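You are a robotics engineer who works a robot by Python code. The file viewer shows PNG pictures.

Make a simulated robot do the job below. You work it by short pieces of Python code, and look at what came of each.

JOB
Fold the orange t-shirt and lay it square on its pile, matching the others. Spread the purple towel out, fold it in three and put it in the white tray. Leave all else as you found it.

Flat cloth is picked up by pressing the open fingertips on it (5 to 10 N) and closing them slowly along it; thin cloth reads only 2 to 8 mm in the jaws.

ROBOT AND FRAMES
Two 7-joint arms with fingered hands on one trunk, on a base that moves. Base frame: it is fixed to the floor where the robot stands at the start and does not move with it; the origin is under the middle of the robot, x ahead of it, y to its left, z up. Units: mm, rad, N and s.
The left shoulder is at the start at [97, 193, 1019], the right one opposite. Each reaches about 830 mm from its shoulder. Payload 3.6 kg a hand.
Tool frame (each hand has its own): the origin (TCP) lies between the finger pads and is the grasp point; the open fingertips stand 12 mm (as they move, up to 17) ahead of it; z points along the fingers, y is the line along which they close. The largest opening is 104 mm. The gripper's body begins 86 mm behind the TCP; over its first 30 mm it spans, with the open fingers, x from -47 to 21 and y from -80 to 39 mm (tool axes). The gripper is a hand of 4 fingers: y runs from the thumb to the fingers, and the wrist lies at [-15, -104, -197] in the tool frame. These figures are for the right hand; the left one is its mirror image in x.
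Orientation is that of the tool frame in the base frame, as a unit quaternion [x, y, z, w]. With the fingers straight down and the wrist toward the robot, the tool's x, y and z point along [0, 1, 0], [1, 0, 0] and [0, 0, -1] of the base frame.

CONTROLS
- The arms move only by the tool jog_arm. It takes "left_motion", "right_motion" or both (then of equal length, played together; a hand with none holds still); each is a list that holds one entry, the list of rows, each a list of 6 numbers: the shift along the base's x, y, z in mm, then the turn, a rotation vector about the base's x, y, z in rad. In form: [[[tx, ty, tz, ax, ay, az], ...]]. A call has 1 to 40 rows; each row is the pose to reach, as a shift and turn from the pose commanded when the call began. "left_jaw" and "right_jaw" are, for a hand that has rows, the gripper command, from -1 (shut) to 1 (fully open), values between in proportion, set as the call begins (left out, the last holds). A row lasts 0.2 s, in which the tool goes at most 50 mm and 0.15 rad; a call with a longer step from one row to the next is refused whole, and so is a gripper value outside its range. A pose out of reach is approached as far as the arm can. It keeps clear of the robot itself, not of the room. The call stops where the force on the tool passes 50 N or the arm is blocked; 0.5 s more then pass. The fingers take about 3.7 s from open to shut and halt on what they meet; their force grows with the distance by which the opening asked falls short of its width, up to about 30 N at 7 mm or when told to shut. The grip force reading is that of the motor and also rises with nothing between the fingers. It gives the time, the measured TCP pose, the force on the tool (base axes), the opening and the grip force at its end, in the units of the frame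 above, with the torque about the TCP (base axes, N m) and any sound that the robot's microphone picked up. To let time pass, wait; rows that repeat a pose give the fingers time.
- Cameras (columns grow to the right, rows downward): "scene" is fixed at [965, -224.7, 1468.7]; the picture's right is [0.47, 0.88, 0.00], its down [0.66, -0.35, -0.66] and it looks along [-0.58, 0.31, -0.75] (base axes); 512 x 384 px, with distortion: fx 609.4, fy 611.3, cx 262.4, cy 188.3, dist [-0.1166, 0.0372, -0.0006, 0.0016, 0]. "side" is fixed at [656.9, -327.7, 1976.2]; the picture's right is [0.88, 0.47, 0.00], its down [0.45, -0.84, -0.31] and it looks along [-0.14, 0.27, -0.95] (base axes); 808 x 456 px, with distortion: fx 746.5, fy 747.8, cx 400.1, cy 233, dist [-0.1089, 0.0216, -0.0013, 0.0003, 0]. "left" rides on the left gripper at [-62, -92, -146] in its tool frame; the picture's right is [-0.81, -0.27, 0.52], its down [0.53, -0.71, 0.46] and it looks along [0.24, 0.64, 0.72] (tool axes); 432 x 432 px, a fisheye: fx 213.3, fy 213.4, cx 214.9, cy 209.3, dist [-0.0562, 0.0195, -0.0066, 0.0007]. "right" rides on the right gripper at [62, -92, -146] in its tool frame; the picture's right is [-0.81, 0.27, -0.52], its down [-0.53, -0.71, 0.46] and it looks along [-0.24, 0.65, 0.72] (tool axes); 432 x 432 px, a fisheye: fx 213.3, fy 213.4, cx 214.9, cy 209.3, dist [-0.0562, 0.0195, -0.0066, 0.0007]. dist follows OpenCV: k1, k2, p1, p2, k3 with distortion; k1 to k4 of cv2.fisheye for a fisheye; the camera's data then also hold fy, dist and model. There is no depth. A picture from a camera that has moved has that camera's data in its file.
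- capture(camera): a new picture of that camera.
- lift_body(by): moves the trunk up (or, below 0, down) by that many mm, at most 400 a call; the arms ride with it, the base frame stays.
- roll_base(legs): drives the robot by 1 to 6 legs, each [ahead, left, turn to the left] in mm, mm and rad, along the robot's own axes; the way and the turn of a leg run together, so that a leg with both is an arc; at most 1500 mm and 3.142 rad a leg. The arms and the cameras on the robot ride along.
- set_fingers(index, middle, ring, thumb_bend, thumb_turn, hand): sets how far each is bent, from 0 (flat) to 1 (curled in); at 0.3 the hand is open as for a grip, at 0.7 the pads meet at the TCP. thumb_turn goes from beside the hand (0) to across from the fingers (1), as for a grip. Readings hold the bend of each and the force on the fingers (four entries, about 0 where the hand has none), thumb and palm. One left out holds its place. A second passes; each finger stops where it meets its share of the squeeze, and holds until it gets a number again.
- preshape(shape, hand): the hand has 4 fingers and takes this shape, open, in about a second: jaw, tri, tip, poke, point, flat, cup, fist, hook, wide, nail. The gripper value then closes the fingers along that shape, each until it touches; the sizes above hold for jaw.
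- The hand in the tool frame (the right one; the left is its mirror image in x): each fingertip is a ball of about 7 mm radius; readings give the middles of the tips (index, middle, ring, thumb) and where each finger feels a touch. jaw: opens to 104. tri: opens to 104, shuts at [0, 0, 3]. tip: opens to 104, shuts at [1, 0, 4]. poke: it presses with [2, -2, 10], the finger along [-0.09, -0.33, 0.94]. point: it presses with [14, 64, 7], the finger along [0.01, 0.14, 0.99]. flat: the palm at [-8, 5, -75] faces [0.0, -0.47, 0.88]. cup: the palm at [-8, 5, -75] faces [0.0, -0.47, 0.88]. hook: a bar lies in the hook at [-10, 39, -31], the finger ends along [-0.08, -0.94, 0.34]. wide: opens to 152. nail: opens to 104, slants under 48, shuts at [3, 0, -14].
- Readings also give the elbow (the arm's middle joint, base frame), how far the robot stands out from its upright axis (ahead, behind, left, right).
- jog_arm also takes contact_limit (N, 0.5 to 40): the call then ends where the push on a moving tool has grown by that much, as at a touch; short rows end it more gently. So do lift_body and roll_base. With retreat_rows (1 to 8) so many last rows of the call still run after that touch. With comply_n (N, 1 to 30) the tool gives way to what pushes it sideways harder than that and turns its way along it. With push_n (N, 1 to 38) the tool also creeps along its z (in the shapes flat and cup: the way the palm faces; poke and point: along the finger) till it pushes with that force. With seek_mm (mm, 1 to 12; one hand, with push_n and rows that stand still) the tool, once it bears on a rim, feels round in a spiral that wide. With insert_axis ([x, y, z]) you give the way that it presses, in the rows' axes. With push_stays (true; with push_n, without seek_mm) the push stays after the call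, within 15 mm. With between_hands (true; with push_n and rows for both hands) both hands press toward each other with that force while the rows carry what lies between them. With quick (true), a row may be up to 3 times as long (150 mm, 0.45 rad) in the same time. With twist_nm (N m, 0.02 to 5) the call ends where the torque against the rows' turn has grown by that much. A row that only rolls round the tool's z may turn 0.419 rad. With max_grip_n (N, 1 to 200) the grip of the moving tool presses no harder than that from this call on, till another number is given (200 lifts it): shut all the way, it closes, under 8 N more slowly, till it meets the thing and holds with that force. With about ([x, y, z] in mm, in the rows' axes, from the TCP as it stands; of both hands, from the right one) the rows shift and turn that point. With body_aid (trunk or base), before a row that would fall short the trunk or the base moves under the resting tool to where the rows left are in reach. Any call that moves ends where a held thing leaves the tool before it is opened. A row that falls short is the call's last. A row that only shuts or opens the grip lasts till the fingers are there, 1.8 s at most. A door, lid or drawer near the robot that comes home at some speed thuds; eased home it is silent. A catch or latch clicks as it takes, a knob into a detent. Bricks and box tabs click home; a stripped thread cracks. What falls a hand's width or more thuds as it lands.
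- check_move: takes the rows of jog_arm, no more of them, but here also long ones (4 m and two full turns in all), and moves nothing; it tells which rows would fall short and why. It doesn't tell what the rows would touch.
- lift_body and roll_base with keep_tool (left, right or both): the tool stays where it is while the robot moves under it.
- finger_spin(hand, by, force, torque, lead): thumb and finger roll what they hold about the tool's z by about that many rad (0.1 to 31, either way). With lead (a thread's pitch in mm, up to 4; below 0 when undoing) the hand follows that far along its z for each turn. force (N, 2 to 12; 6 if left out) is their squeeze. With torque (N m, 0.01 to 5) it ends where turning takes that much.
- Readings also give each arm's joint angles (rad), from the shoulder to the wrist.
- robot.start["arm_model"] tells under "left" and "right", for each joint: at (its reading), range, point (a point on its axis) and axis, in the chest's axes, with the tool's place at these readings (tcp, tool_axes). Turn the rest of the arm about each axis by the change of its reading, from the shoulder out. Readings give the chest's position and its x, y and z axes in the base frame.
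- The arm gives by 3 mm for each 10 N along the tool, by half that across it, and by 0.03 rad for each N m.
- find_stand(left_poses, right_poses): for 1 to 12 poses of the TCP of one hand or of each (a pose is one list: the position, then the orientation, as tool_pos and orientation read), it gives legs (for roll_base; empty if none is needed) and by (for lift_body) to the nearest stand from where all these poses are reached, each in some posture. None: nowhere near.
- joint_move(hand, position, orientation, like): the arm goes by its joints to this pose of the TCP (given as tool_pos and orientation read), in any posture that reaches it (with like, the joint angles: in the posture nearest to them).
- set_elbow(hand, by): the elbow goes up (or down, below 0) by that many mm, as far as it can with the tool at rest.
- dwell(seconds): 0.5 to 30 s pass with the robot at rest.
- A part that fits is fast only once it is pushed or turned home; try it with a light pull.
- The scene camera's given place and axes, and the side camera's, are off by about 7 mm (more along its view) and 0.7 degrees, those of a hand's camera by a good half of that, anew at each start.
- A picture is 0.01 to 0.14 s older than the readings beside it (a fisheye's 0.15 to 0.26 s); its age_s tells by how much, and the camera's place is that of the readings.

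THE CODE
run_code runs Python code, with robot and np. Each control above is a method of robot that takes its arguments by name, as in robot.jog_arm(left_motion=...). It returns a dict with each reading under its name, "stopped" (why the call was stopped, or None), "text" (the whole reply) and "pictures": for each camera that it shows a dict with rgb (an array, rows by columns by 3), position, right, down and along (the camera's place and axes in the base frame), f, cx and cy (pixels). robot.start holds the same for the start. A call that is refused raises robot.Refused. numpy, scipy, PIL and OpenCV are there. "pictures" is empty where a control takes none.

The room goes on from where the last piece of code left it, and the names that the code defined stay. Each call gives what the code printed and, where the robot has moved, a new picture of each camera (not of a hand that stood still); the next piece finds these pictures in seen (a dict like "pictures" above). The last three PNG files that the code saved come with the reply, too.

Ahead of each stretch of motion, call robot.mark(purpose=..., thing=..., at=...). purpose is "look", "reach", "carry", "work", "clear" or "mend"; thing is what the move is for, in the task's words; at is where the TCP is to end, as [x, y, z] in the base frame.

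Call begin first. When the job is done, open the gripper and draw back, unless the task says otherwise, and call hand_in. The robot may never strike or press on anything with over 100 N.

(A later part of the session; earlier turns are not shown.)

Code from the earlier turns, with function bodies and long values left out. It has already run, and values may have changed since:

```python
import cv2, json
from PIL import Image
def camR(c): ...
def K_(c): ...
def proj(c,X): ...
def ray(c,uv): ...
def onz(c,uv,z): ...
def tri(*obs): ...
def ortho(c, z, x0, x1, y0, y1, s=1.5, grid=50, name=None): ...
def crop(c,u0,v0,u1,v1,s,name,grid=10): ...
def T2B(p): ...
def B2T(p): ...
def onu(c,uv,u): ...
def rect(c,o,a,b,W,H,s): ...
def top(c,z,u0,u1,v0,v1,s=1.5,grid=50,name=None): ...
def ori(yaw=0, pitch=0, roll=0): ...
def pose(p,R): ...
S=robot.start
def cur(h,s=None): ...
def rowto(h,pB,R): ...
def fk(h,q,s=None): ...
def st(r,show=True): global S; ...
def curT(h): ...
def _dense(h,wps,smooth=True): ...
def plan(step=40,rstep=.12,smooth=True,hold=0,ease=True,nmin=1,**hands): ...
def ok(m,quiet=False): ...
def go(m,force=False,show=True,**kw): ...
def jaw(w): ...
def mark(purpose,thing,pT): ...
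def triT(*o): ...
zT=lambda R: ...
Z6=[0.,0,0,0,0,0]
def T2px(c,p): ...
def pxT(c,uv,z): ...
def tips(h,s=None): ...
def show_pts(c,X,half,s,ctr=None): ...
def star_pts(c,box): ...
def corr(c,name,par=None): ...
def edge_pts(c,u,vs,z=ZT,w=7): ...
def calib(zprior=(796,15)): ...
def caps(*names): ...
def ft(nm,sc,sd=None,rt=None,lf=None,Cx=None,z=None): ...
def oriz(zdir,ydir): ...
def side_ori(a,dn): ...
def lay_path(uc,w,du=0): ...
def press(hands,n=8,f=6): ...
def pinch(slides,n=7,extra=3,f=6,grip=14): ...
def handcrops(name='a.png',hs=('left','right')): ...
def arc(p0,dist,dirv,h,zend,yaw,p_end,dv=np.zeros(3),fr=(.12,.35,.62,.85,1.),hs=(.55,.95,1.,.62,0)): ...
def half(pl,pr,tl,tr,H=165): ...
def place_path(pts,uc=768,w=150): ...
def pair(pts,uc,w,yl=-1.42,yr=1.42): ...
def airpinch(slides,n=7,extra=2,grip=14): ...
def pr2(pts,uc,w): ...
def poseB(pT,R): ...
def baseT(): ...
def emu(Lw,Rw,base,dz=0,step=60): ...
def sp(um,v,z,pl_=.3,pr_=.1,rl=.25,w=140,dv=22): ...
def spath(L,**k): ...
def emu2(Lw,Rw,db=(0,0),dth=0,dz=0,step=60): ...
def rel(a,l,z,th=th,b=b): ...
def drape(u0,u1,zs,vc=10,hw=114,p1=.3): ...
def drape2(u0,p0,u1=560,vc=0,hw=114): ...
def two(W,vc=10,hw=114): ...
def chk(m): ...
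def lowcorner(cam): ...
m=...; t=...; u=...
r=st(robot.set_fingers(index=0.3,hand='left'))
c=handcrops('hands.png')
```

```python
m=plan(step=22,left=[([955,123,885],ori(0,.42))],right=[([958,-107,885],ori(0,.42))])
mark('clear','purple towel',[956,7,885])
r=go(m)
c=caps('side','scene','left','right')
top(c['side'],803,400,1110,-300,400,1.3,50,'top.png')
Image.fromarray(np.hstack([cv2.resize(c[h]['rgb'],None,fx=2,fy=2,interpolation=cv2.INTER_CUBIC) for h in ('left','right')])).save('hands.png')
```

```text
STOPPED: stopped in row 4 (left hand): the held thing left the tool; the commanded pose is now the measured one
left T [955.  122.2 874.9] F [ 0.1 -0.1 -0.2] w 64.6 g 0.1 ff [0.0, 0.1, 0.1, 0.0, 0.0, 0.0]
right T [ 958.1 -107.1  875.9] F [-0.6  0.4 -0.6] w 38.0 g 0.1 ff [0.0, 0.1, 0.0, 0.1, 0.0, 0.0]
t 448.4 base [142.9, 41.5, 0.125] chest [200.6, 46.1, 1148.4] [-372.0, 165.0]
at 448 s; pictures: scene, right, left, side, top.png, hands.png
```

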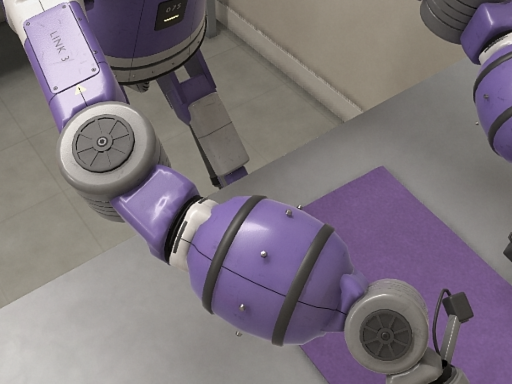

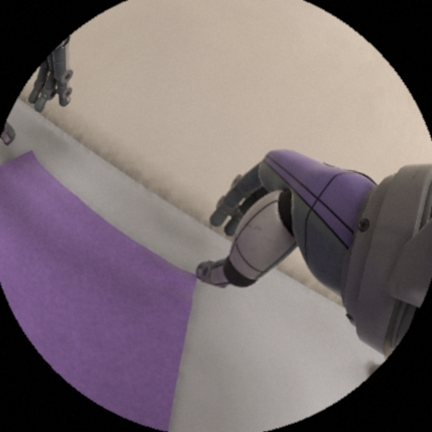

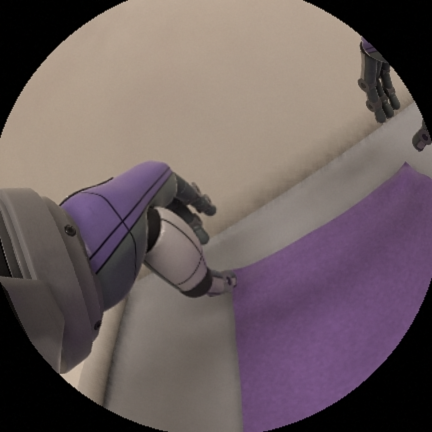

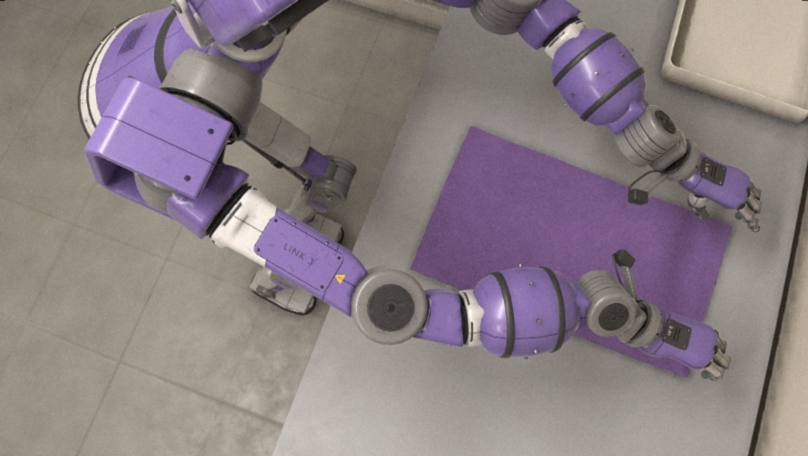

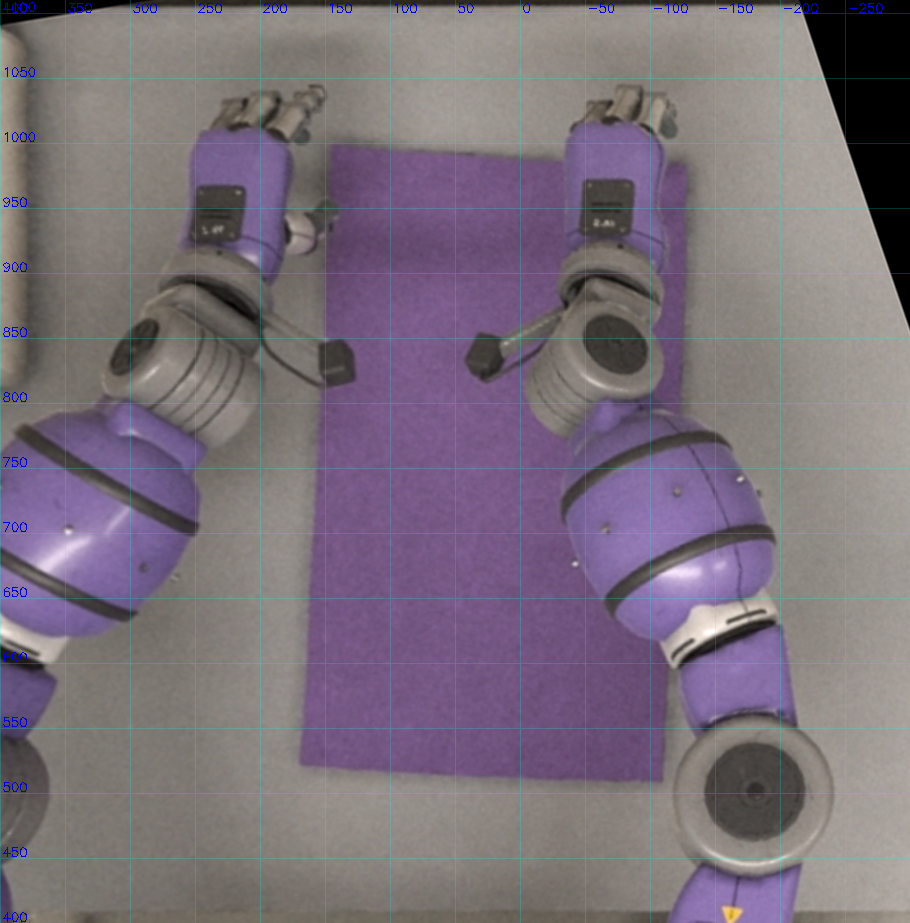

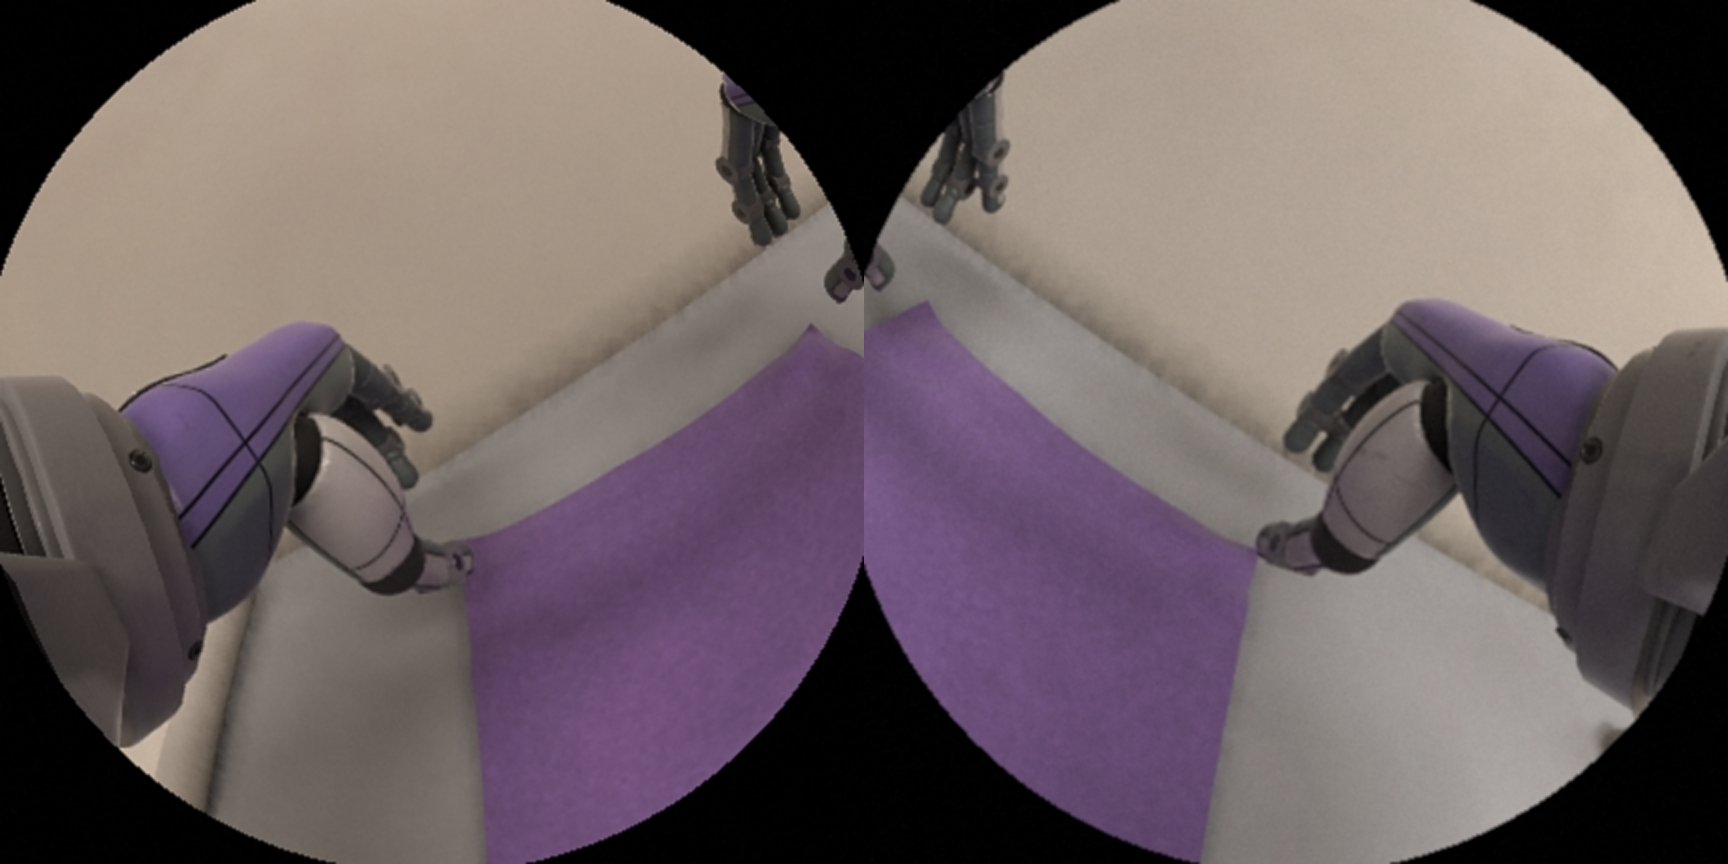

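```python
NL=np.array([522,169.]);NR=np.array([509,-110.]);FL=np.array([999,146.]);FR=np.array([986,-129.])
a=((FL+FR)-(NL+NR)); a/=np.linalg.norm(a); bq=np.array([-a[1],a[0]]); yawT=np.arctan2(a[1],a[0]); print(yawT,baseT())
gl=NL+8*a-22*bq; gr=NR+8*a+22*bq
def W1(g):
    P=lambda d,z:[*(g+d*a),z]
    return [(P(200,885),ori(yawT,.15)),(P(15,860),ori(yawT,0)),(P(0,813),ori(yawT,0)),(P(18,860),ori(yawT,0)),(P(25,925),ori(yawT,0)),(P(130,905),ori(yawT,0)),(P(240,824),ori(yawT,0))]
for db in (0,-30,-55,-80):
    print(db,emu2(W1(gl),W1(gr),db=(db,0),step=40))
for uf in (915,930,945):
    print(uf,emu2([([uf,125,870],ori(0,0)),([uf,125,812],ori(0,0))],[([uf,-107,870],ori(0,0)),([uf,-107,812],ori(0,0))],db=(200-baseT()[0],0)))
```

```text
-0.04399674686570226 [147.29290512  21.15325276   0.        ]
0 left hand would fall short: row 12, 14, 15, 16 (row 12: joint 4 at its end (1 is at the shoulder); short by 19.0 mm and 0.017 rad; another posture of the arm reaches the 
-30 ok
-55 ok
-80 ok
915 ok
930 ok
945 ok
at 448 s; pictures: scene, side
```

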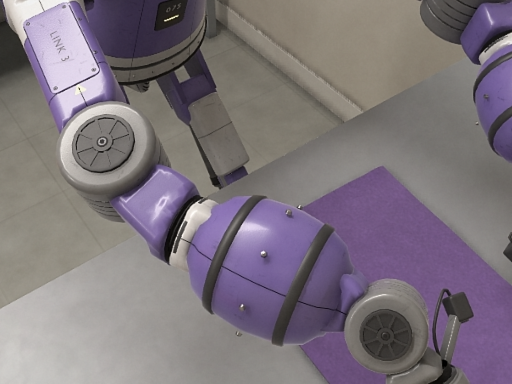

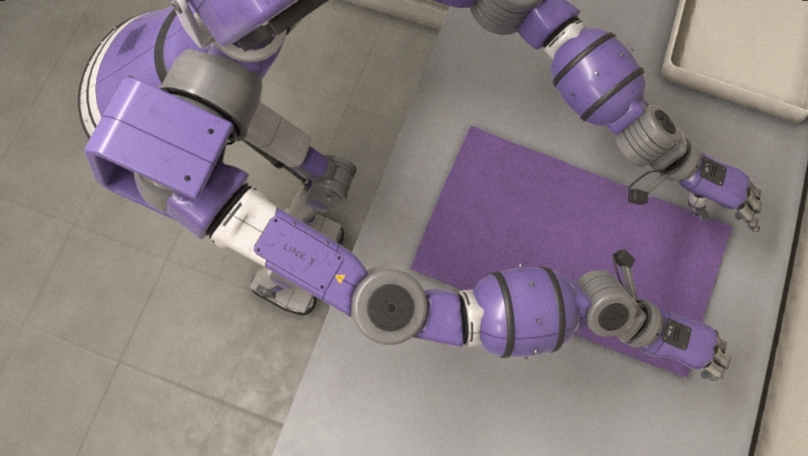

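```python
mark('reach','purple towel',[*((gl+gr)/2),826])
r=st(robot.roll_base(legs=[[-48,0,0]]))
def Wa(g):
    P=lambda d,z:[*(g+d*a),z]
    return [(P(200,890),ori(yawT,.18)),(P(25,866),ori(yawT,0)),(P(0,828),ori(yawT,0))]
m=plan(step=42,left=Wa(gl),right=Wa(gr))
r=go(m,left_jaw=jaw(36),right_jaw=jaw(36))
print(r['left_fingertips'],r['right_fingertips'])
c=caps('side','scene','left','right')
top(c['side'],803,400,1110,-300,400,1.3,50,'top.png')
handcrops('hands.png');
```

```text
left T [907.3 122.7 874.5] F [-0.1 -0.2 -0.4] w 65.3 g 0.1 ff [0.1, 0.1, 0.0, 0.1, 0.1, 0.0]
right T [ 910.4 -106.6  875.5] F [-0.2  0.   0.1] w 38.0 g 0.1 ff [0.0, 0.1, 0.2, 0.0, 0.0, 0.1]
t 449.9 base [93.3, 31.9, 0.129] chest [153.3, 40.1, 1148.4] [-372.0, 165.0]
left T [527.9 147.4 828.1] F [ 0.1 -0.  -0.4] w 36.1 g 0.1 ff [0.1, 0.0, 0.0, 0.0, 0.1, 0.1]
right T [516.7 -88.6 828.6] F [-0.5  0.6 -0.1] w 38.0 g 0.1 ff [0.0, 0.0, 0.0, 0.0, 0.0, 0.1]
t 452.6 base [93.1, 31.9, 0.129] chest [152.6, 40.0, 1148.5] [-372.0, 165.0]
[[-6.8, 24.7, 3.1], [9.8, 25.3, 3.4], [26.9, 25.5, -0.3], [-0.5, -25.1, 3.1]] [[6.0, 25.0, 4.3], [-11.0, 24.7, 4.0], [-27.6, 26.7, 0.4], [0.3, -26.4, 3.2]]
at 453 s; pictures: scene, right, left, side, top.png, hands.png
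```

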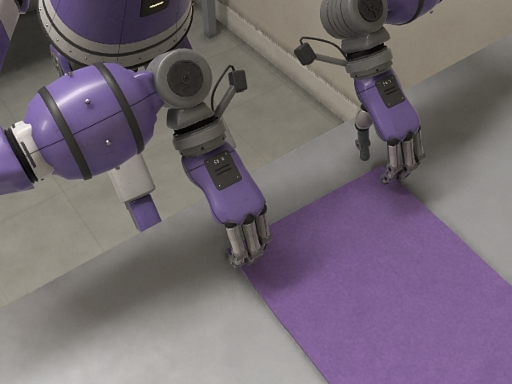

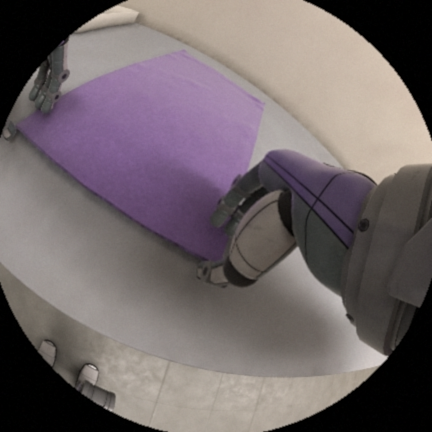

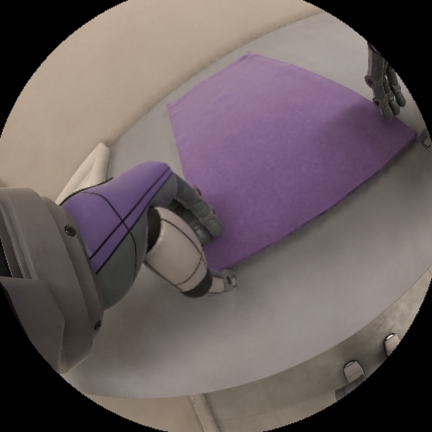

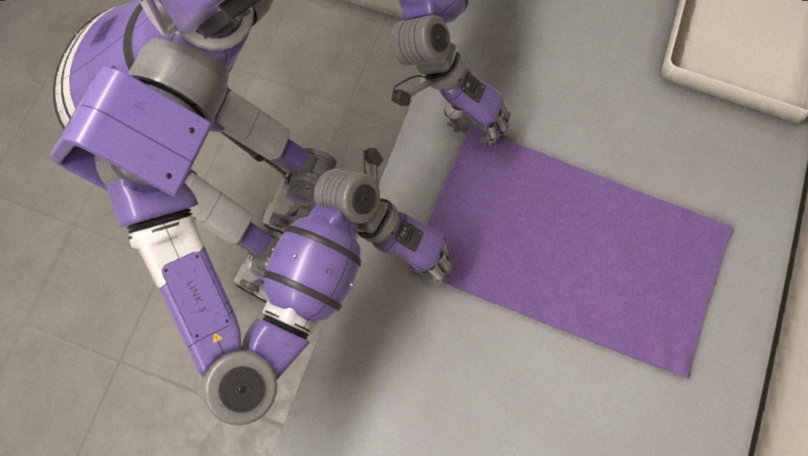

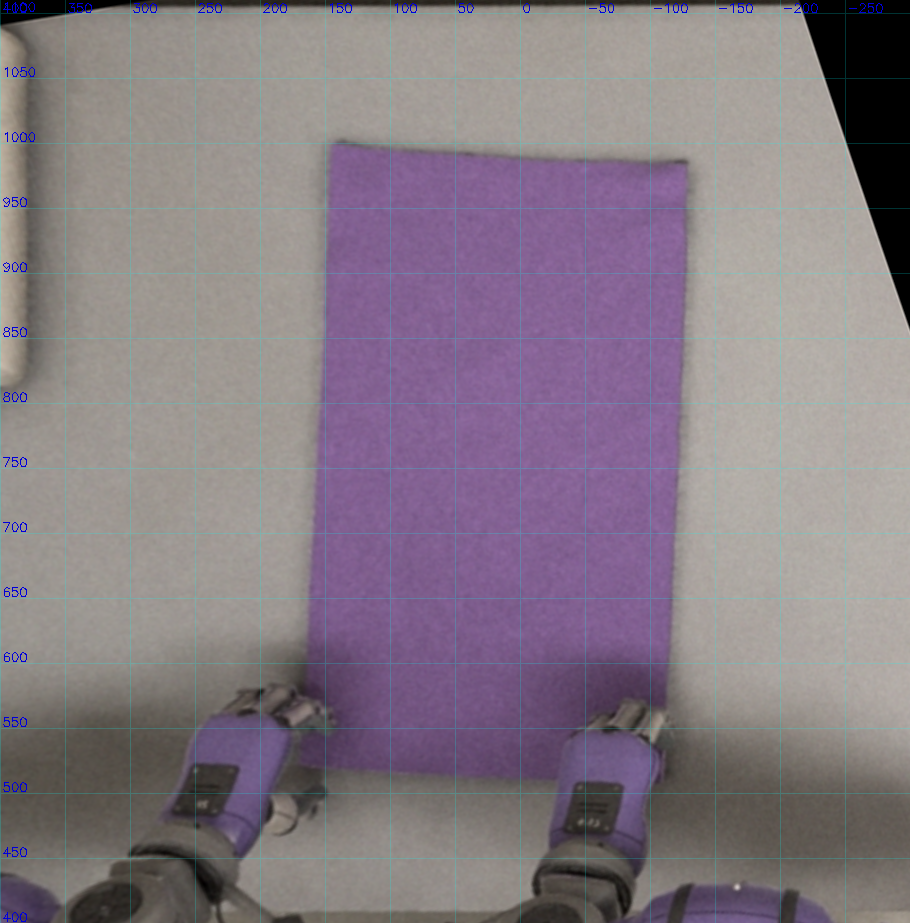

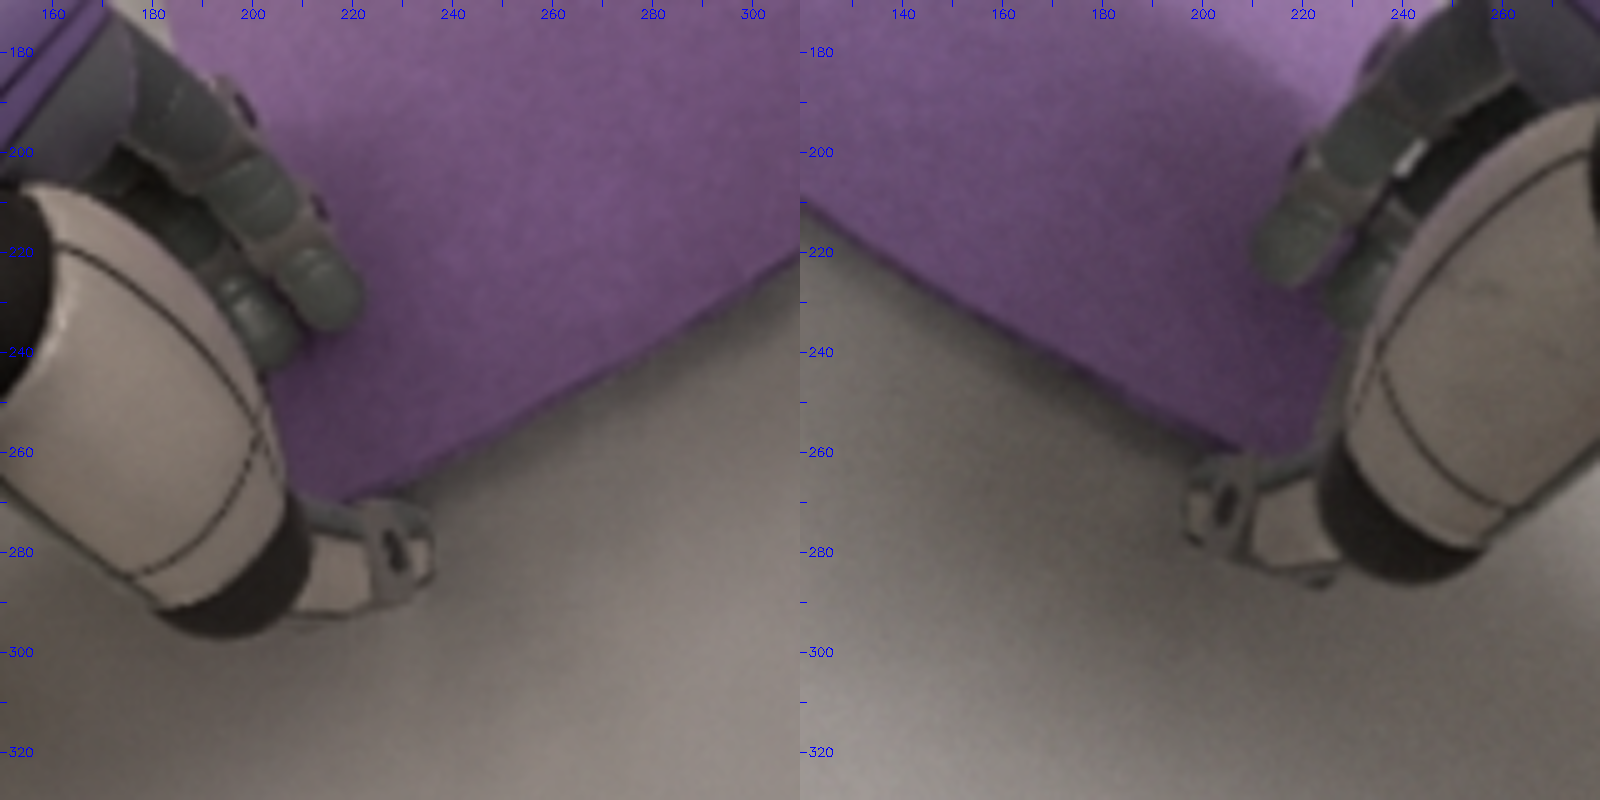

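```python
mark('reach','purple towel',[*((gl+gr)/2+15*a),813])
r=press(['left','right'],n=9)
if r['left_tool_pos'][2]<817 and r['right_tool_pos'][2]<817:
    r=pinch({h:np.array([*(15*a),0]) for h in ('left','right')})
handcrops('hands.png');
```

```text
left T [528.9 146.6 813.6] F [-0.4  1.2  6.1] w 36.3 g 0.0 ff [0.1, 0.1, 0.1, 0.1, 0.0, 0.0]
right T [517.8 -88.3 813.5] F [-0.5 -0.5  6.6] w 36.8 g 0.2 ff [0.1, 0.0, 0.0, 0.0, 0.0, 0.0]
t 454.7 base [93.1, 31.9, 0.129] chest [151.9, 40.0, 1148.6] [-372.0, 165.0]
left T [542.9 145.8 813.8] F [-0.5  0.7  4. ] w 0.0 g 13.9 ff [0.0, 0.0, 0.0, 0.0, 0.0, 0.0]
right T [532.4 -88.5 814.8] F [-0.7 -0.3  6.2] w 0.0 g 13.9 ff [0.0, 0.0, 0.0, 0.1, 0.0, 0.0]
t 457.2 base [93.0, 31.9, 0.129] chest [151.8, 40.0, 1148.5] [-372.0, 165.0]
left [[-7.3, 2.2, 3.6], [9.9, 0.7, 2.0], [27.9, -1.3, 0.1], [0.1, -9.9, 3.9]]
right [[9.4, 1.6, 4.0], [-10.9, 4.4, 4.7], [-27.9, -0.3, -0.2], [-0.1, -11.9, 3.5]]
at 457 s; pictures: scene, right, left, side, hands.png
```

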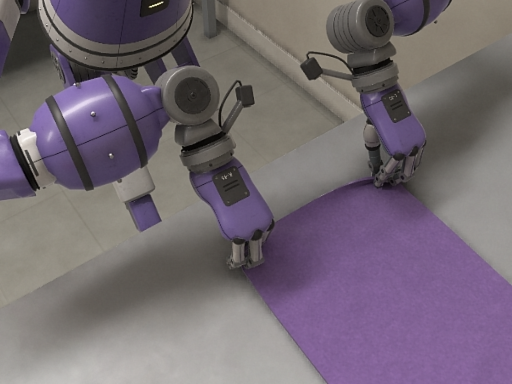

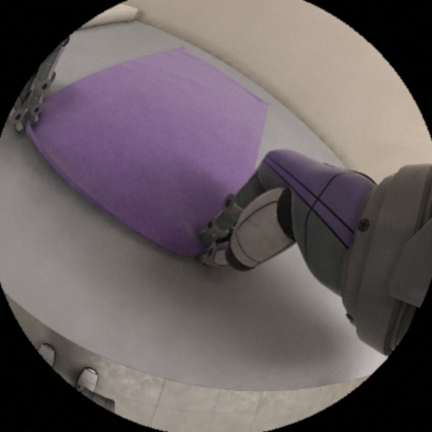

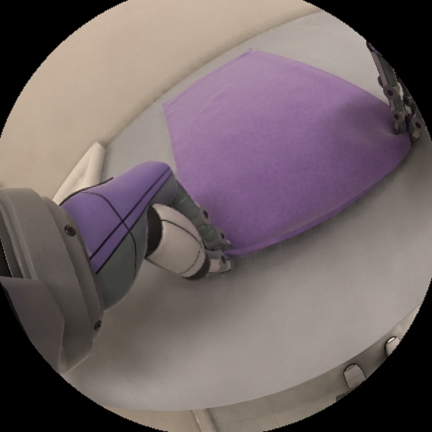

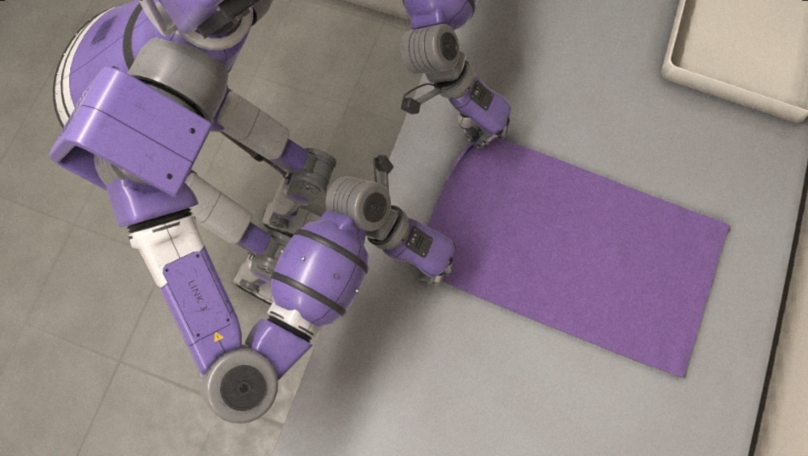

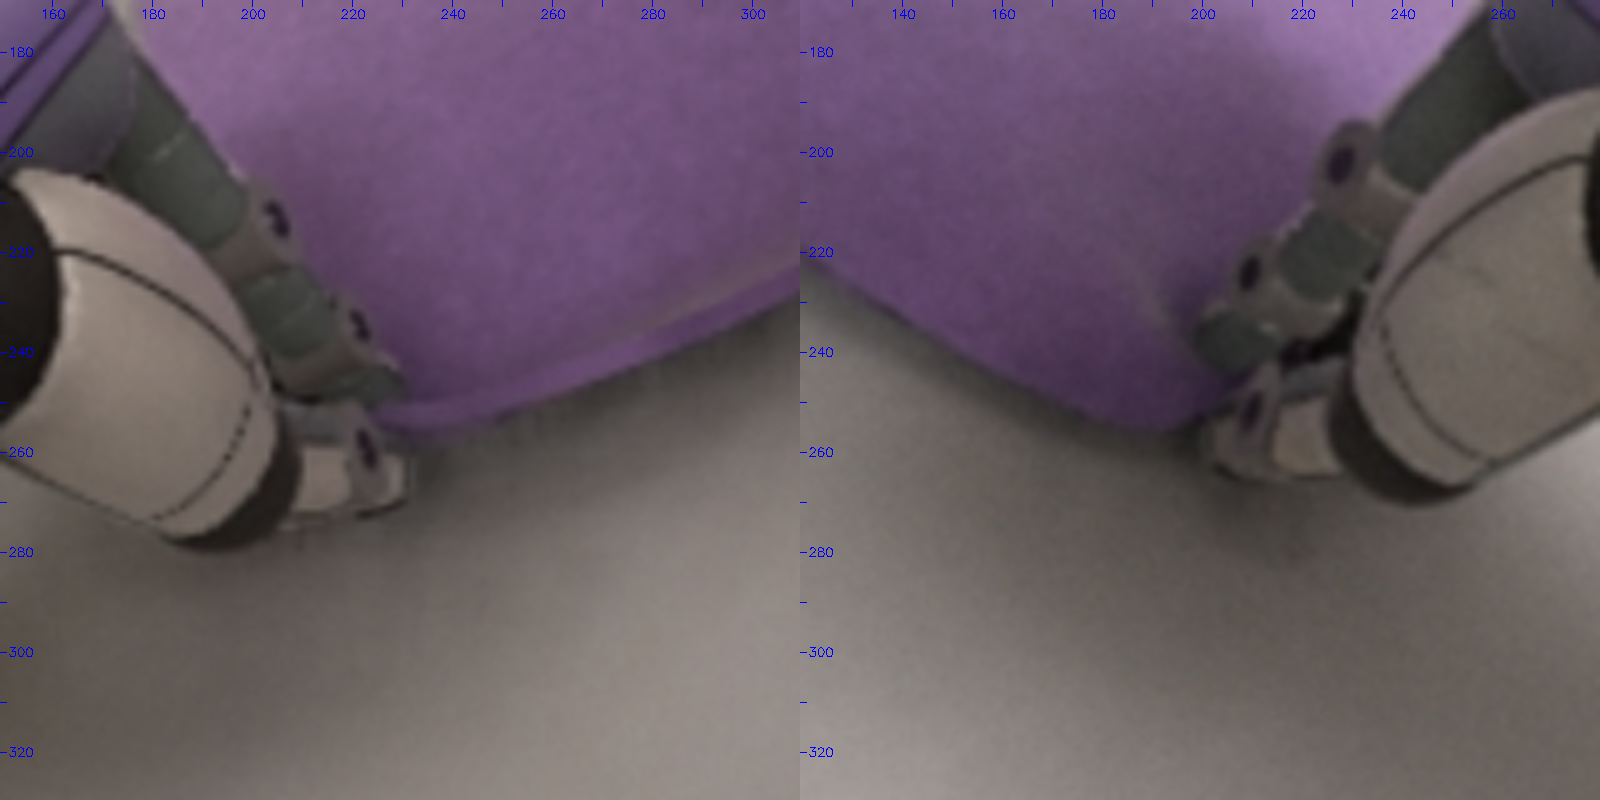

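```python
pl=curT('left')[0]; pr=curT('right')[0]
m=plan(step=12,left=[([pl[0],pl[1],850],ori(yawT,0))],right=[([pr[0],pr[1],850],ori(yawT,0))])
mark('work','purple towel',[537,29,850])
r=go(m)
print(r['left_fingertips'],r['right_fingertips'])
handcrops('hands.png');
```

```text
left T [543.4 145.9 848. ] F [ 0.1 -0.5 -0.5] w 0.0 g 14.4 ff [0.1, 0.0, 0.0, 0.0, 0.0, 0.0]
right T [532.2 -89.  847.4] F [-0.4  0.6  0. ] w 0.0 g 14.4 ff [0.0, 0.0, 0.0, 0.0, 0.0, 0.0]
t 459.0 base [93.1, 31.9, 0.129] chest [152.6, 40.0, 1148.5] [-372.0, 165.0]
[[-5.8, 2.5, 4.3], [11.4, 0.6, 3.0], [27.9, -1.3, 0.1], [-0.8, -8.6, 4.8]] [[9.3, 0.5, 4.2], [-10.9, 4.4, 4.7], [-27.9, -0.3, -0.2], [-0.1, -11.9, 3.5]]
at 459 s; pictures: scene, right, left, side, hands.png
```

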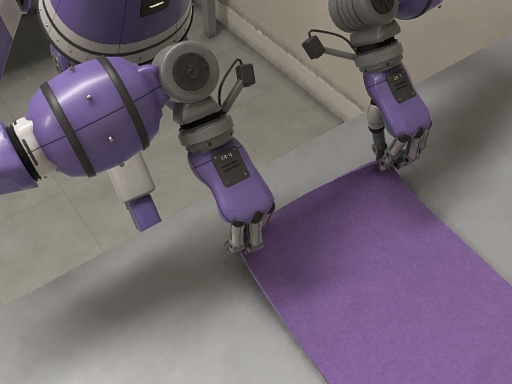

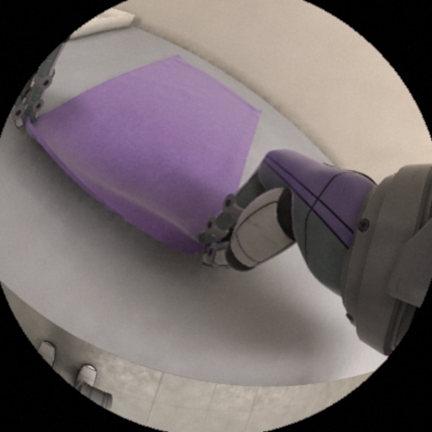

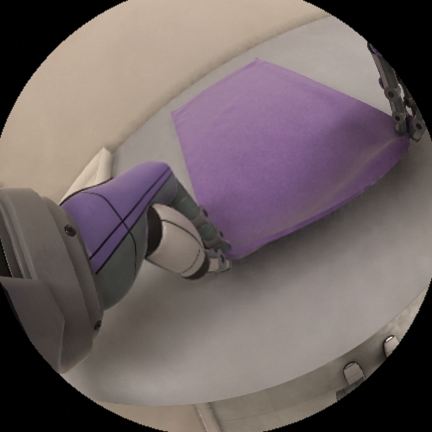

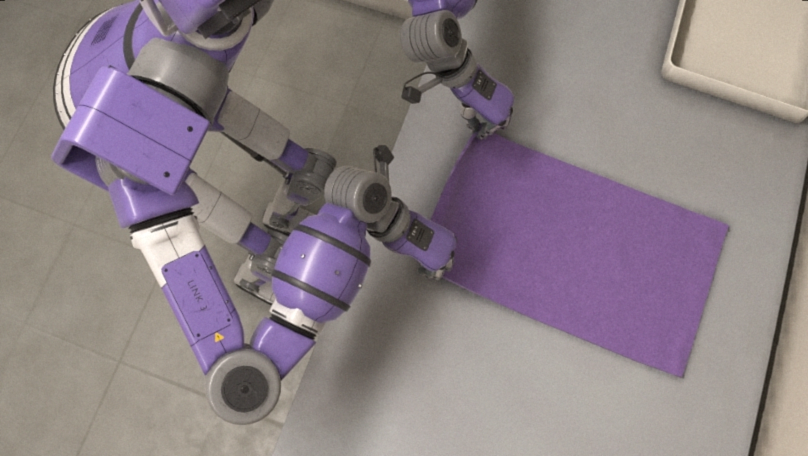

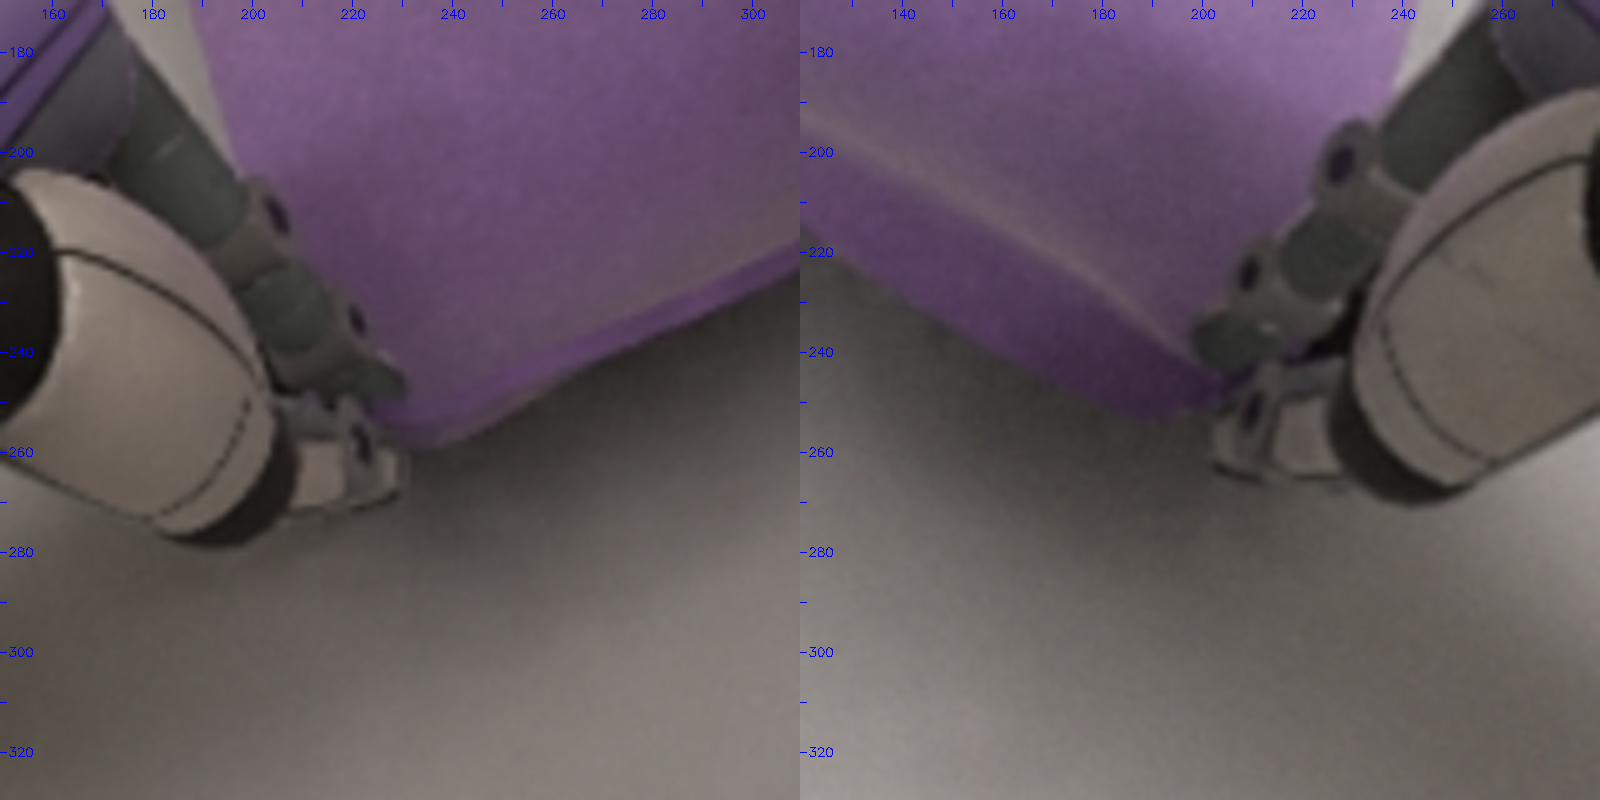

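```python
m=plan(step=22,left=[([pl[0]-4,pl[1],890],ori(yawT,0)),([pl[0]+2,pl[1],925],ori(yawT,-.05))],right=[([pr[0]-4,pr[1],890],ori(yawT,0)),([pr[0]+2,pr[1],925],ori(yawT,-.05))])
mark('work','purple towel',[539,29,925])
r=go(m)
print(r['left_fingertips'],r['right_fingertips'])
c=caps('side','scene','left','right')
top(c['side'],803,400,1110,-300,400,1.3,50,'top.png')
Image.fromarray(np.hstack([cv2.resize(c[h]['rgb'],None,fx=2,fy=2,interpolation=cv2.INTER_CUBIC) for h in ('left','right')])).save('hands.png')
```

```text
left T [544.4 145.9 925.8] F [ 0.2 -0.3 -0.8] w 0.0 g 13.3 ff [0.1, 0.1, 0.1, 0.0, 0.0, 0.1]
right T [533.7 -88.  924.9] F [-0.1  0.4 -0.4] w 0.0 g 13.9 ff [0.0, 0.0, 0.0, 0.0, 0.0, 0.0]
t 460.7 base [93.0, 31.9, 0.129] chest [152.5, 40.0, 1148.9] [-372.0, 165.0]
[[-5.8, 2.5, 4.3], [11.4, 0.6, 3.0], [27.9, -1.3, 0.1], [-0.8, -8.6, 4.8]] [[9.3, 0.5, 4.2], [-10.9, 4.4, 4.7], [-27.9, -0.3, -0.2], [-0.1, -11.9, 3.5]]
at 461 s; pictures: scene, right, left, side, top.png, hands.png
```

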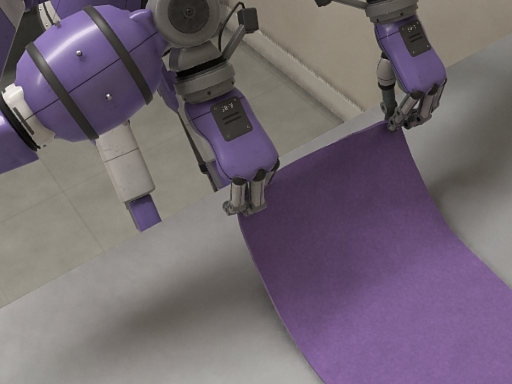

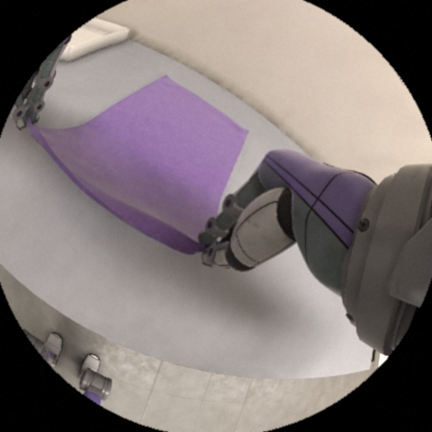

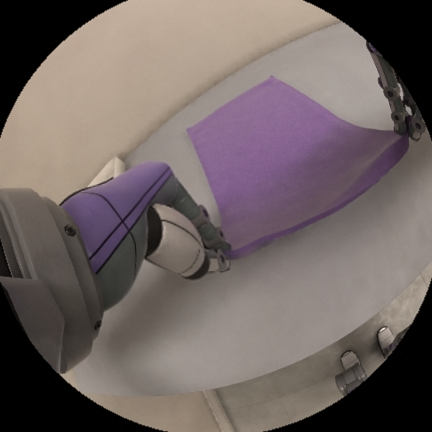

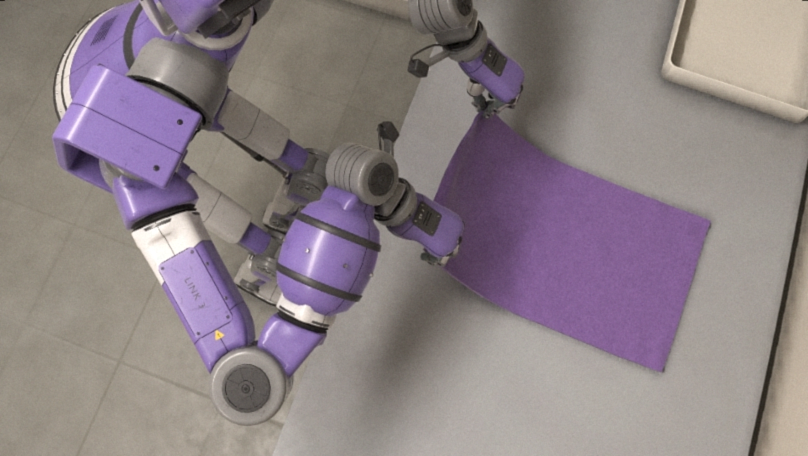

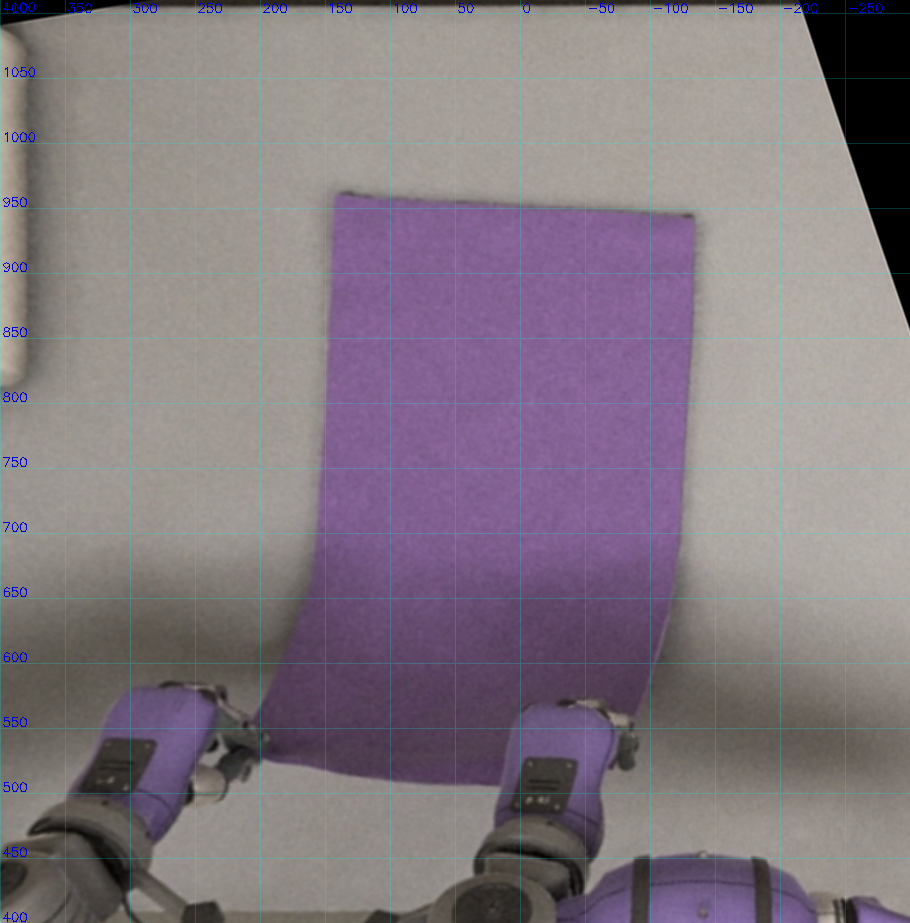

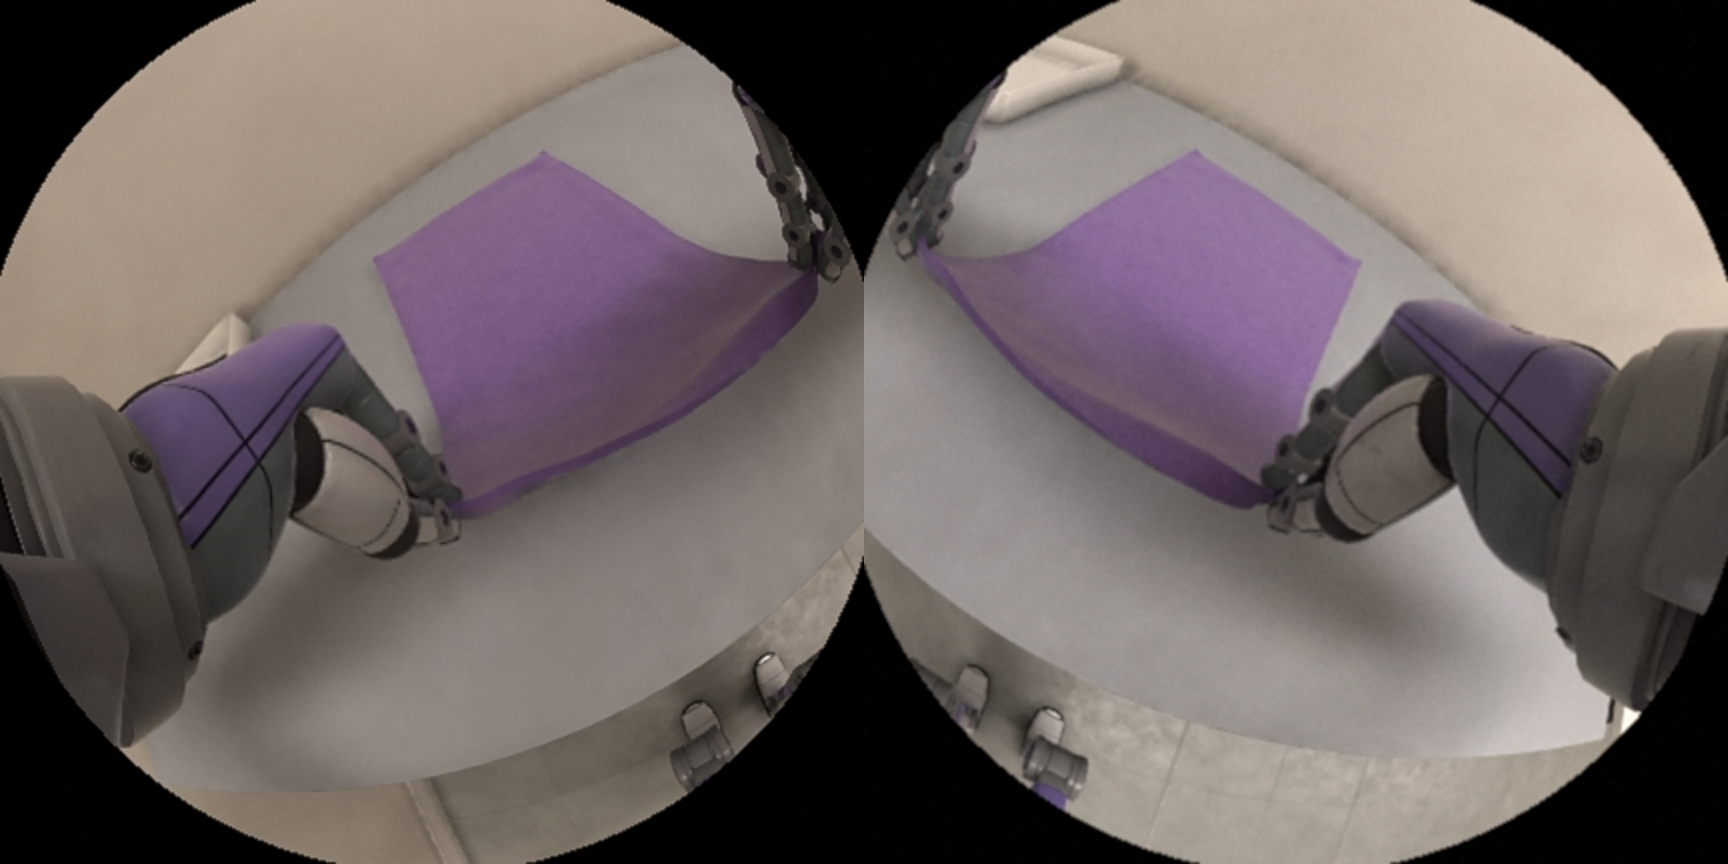

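```python
yawT=-.06; a=np.array([np.cos(yawT),np.sin(yawT)]); bq=np.array([-a[1],a[0]])
Fc=np.array([952.5,3.])
def pair(W,hw=117.5,F=None):
    F=Fc if F is None else F
    return dict(left=[([*(F-d*a+hw*bq),z],ori(yawT,p)) for d,z,p in W],right=[([*(F-d*a-hw*bq),z],ori(yawT,p)) for d,z,p in W])
m=plan(step=24,**pair([(350,935,-.12),(272,905,-.22),(212,850,-.28)]))
mark('work','purple towel',[741,16,850])
r=go(m)
print(r['left_fingertips'],r['right_fingertips'])
c=caps('side','scene','left','right')
top(c['side'],806,400,1110,-300,400,1.3,50,'top.png')
Image.fromarray(np.hstack([cv2.resize(c[h]['rgb'],None,fx=2,fy=2,interpolation=cv2.INTER_CUBIC) for h in ('left','right')])).save('hands.png')
```

```text
left T [748.4 133.4 848.8] F [ 0.1 -0.8 -0.2] w 0.0 g 13.9 ff [0.1, 0.1, 0.1, 0.1, 0.0, 0.0]
right T [ 734.5 -101.5  849.9] F [-0.5  1.6 -0.3] w 0.0 g 14.0 ff [0.0, 0.1, 0.1, 0.1, 0.1, 0.0]
t 463.5 base [93.0, 31.9, 0.129] chest [152.6, 40.1, 1148.0] [-372.0, 165.0]
[[-6.1, 3.3, 3.9], [11.4, 0.6, 3.0], [27.9, -1.3, 0.1], [-0.3, -8.3, 4.1]] [[7.7, 2.0, 3.9], [-10.9, 4.4, 4.7], [-27.9, -0.3, -0.2], [-0.8, -11.7, 4.4]]
at 463 s; pictures: scene, right, left, side, top.png, hands.png
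```

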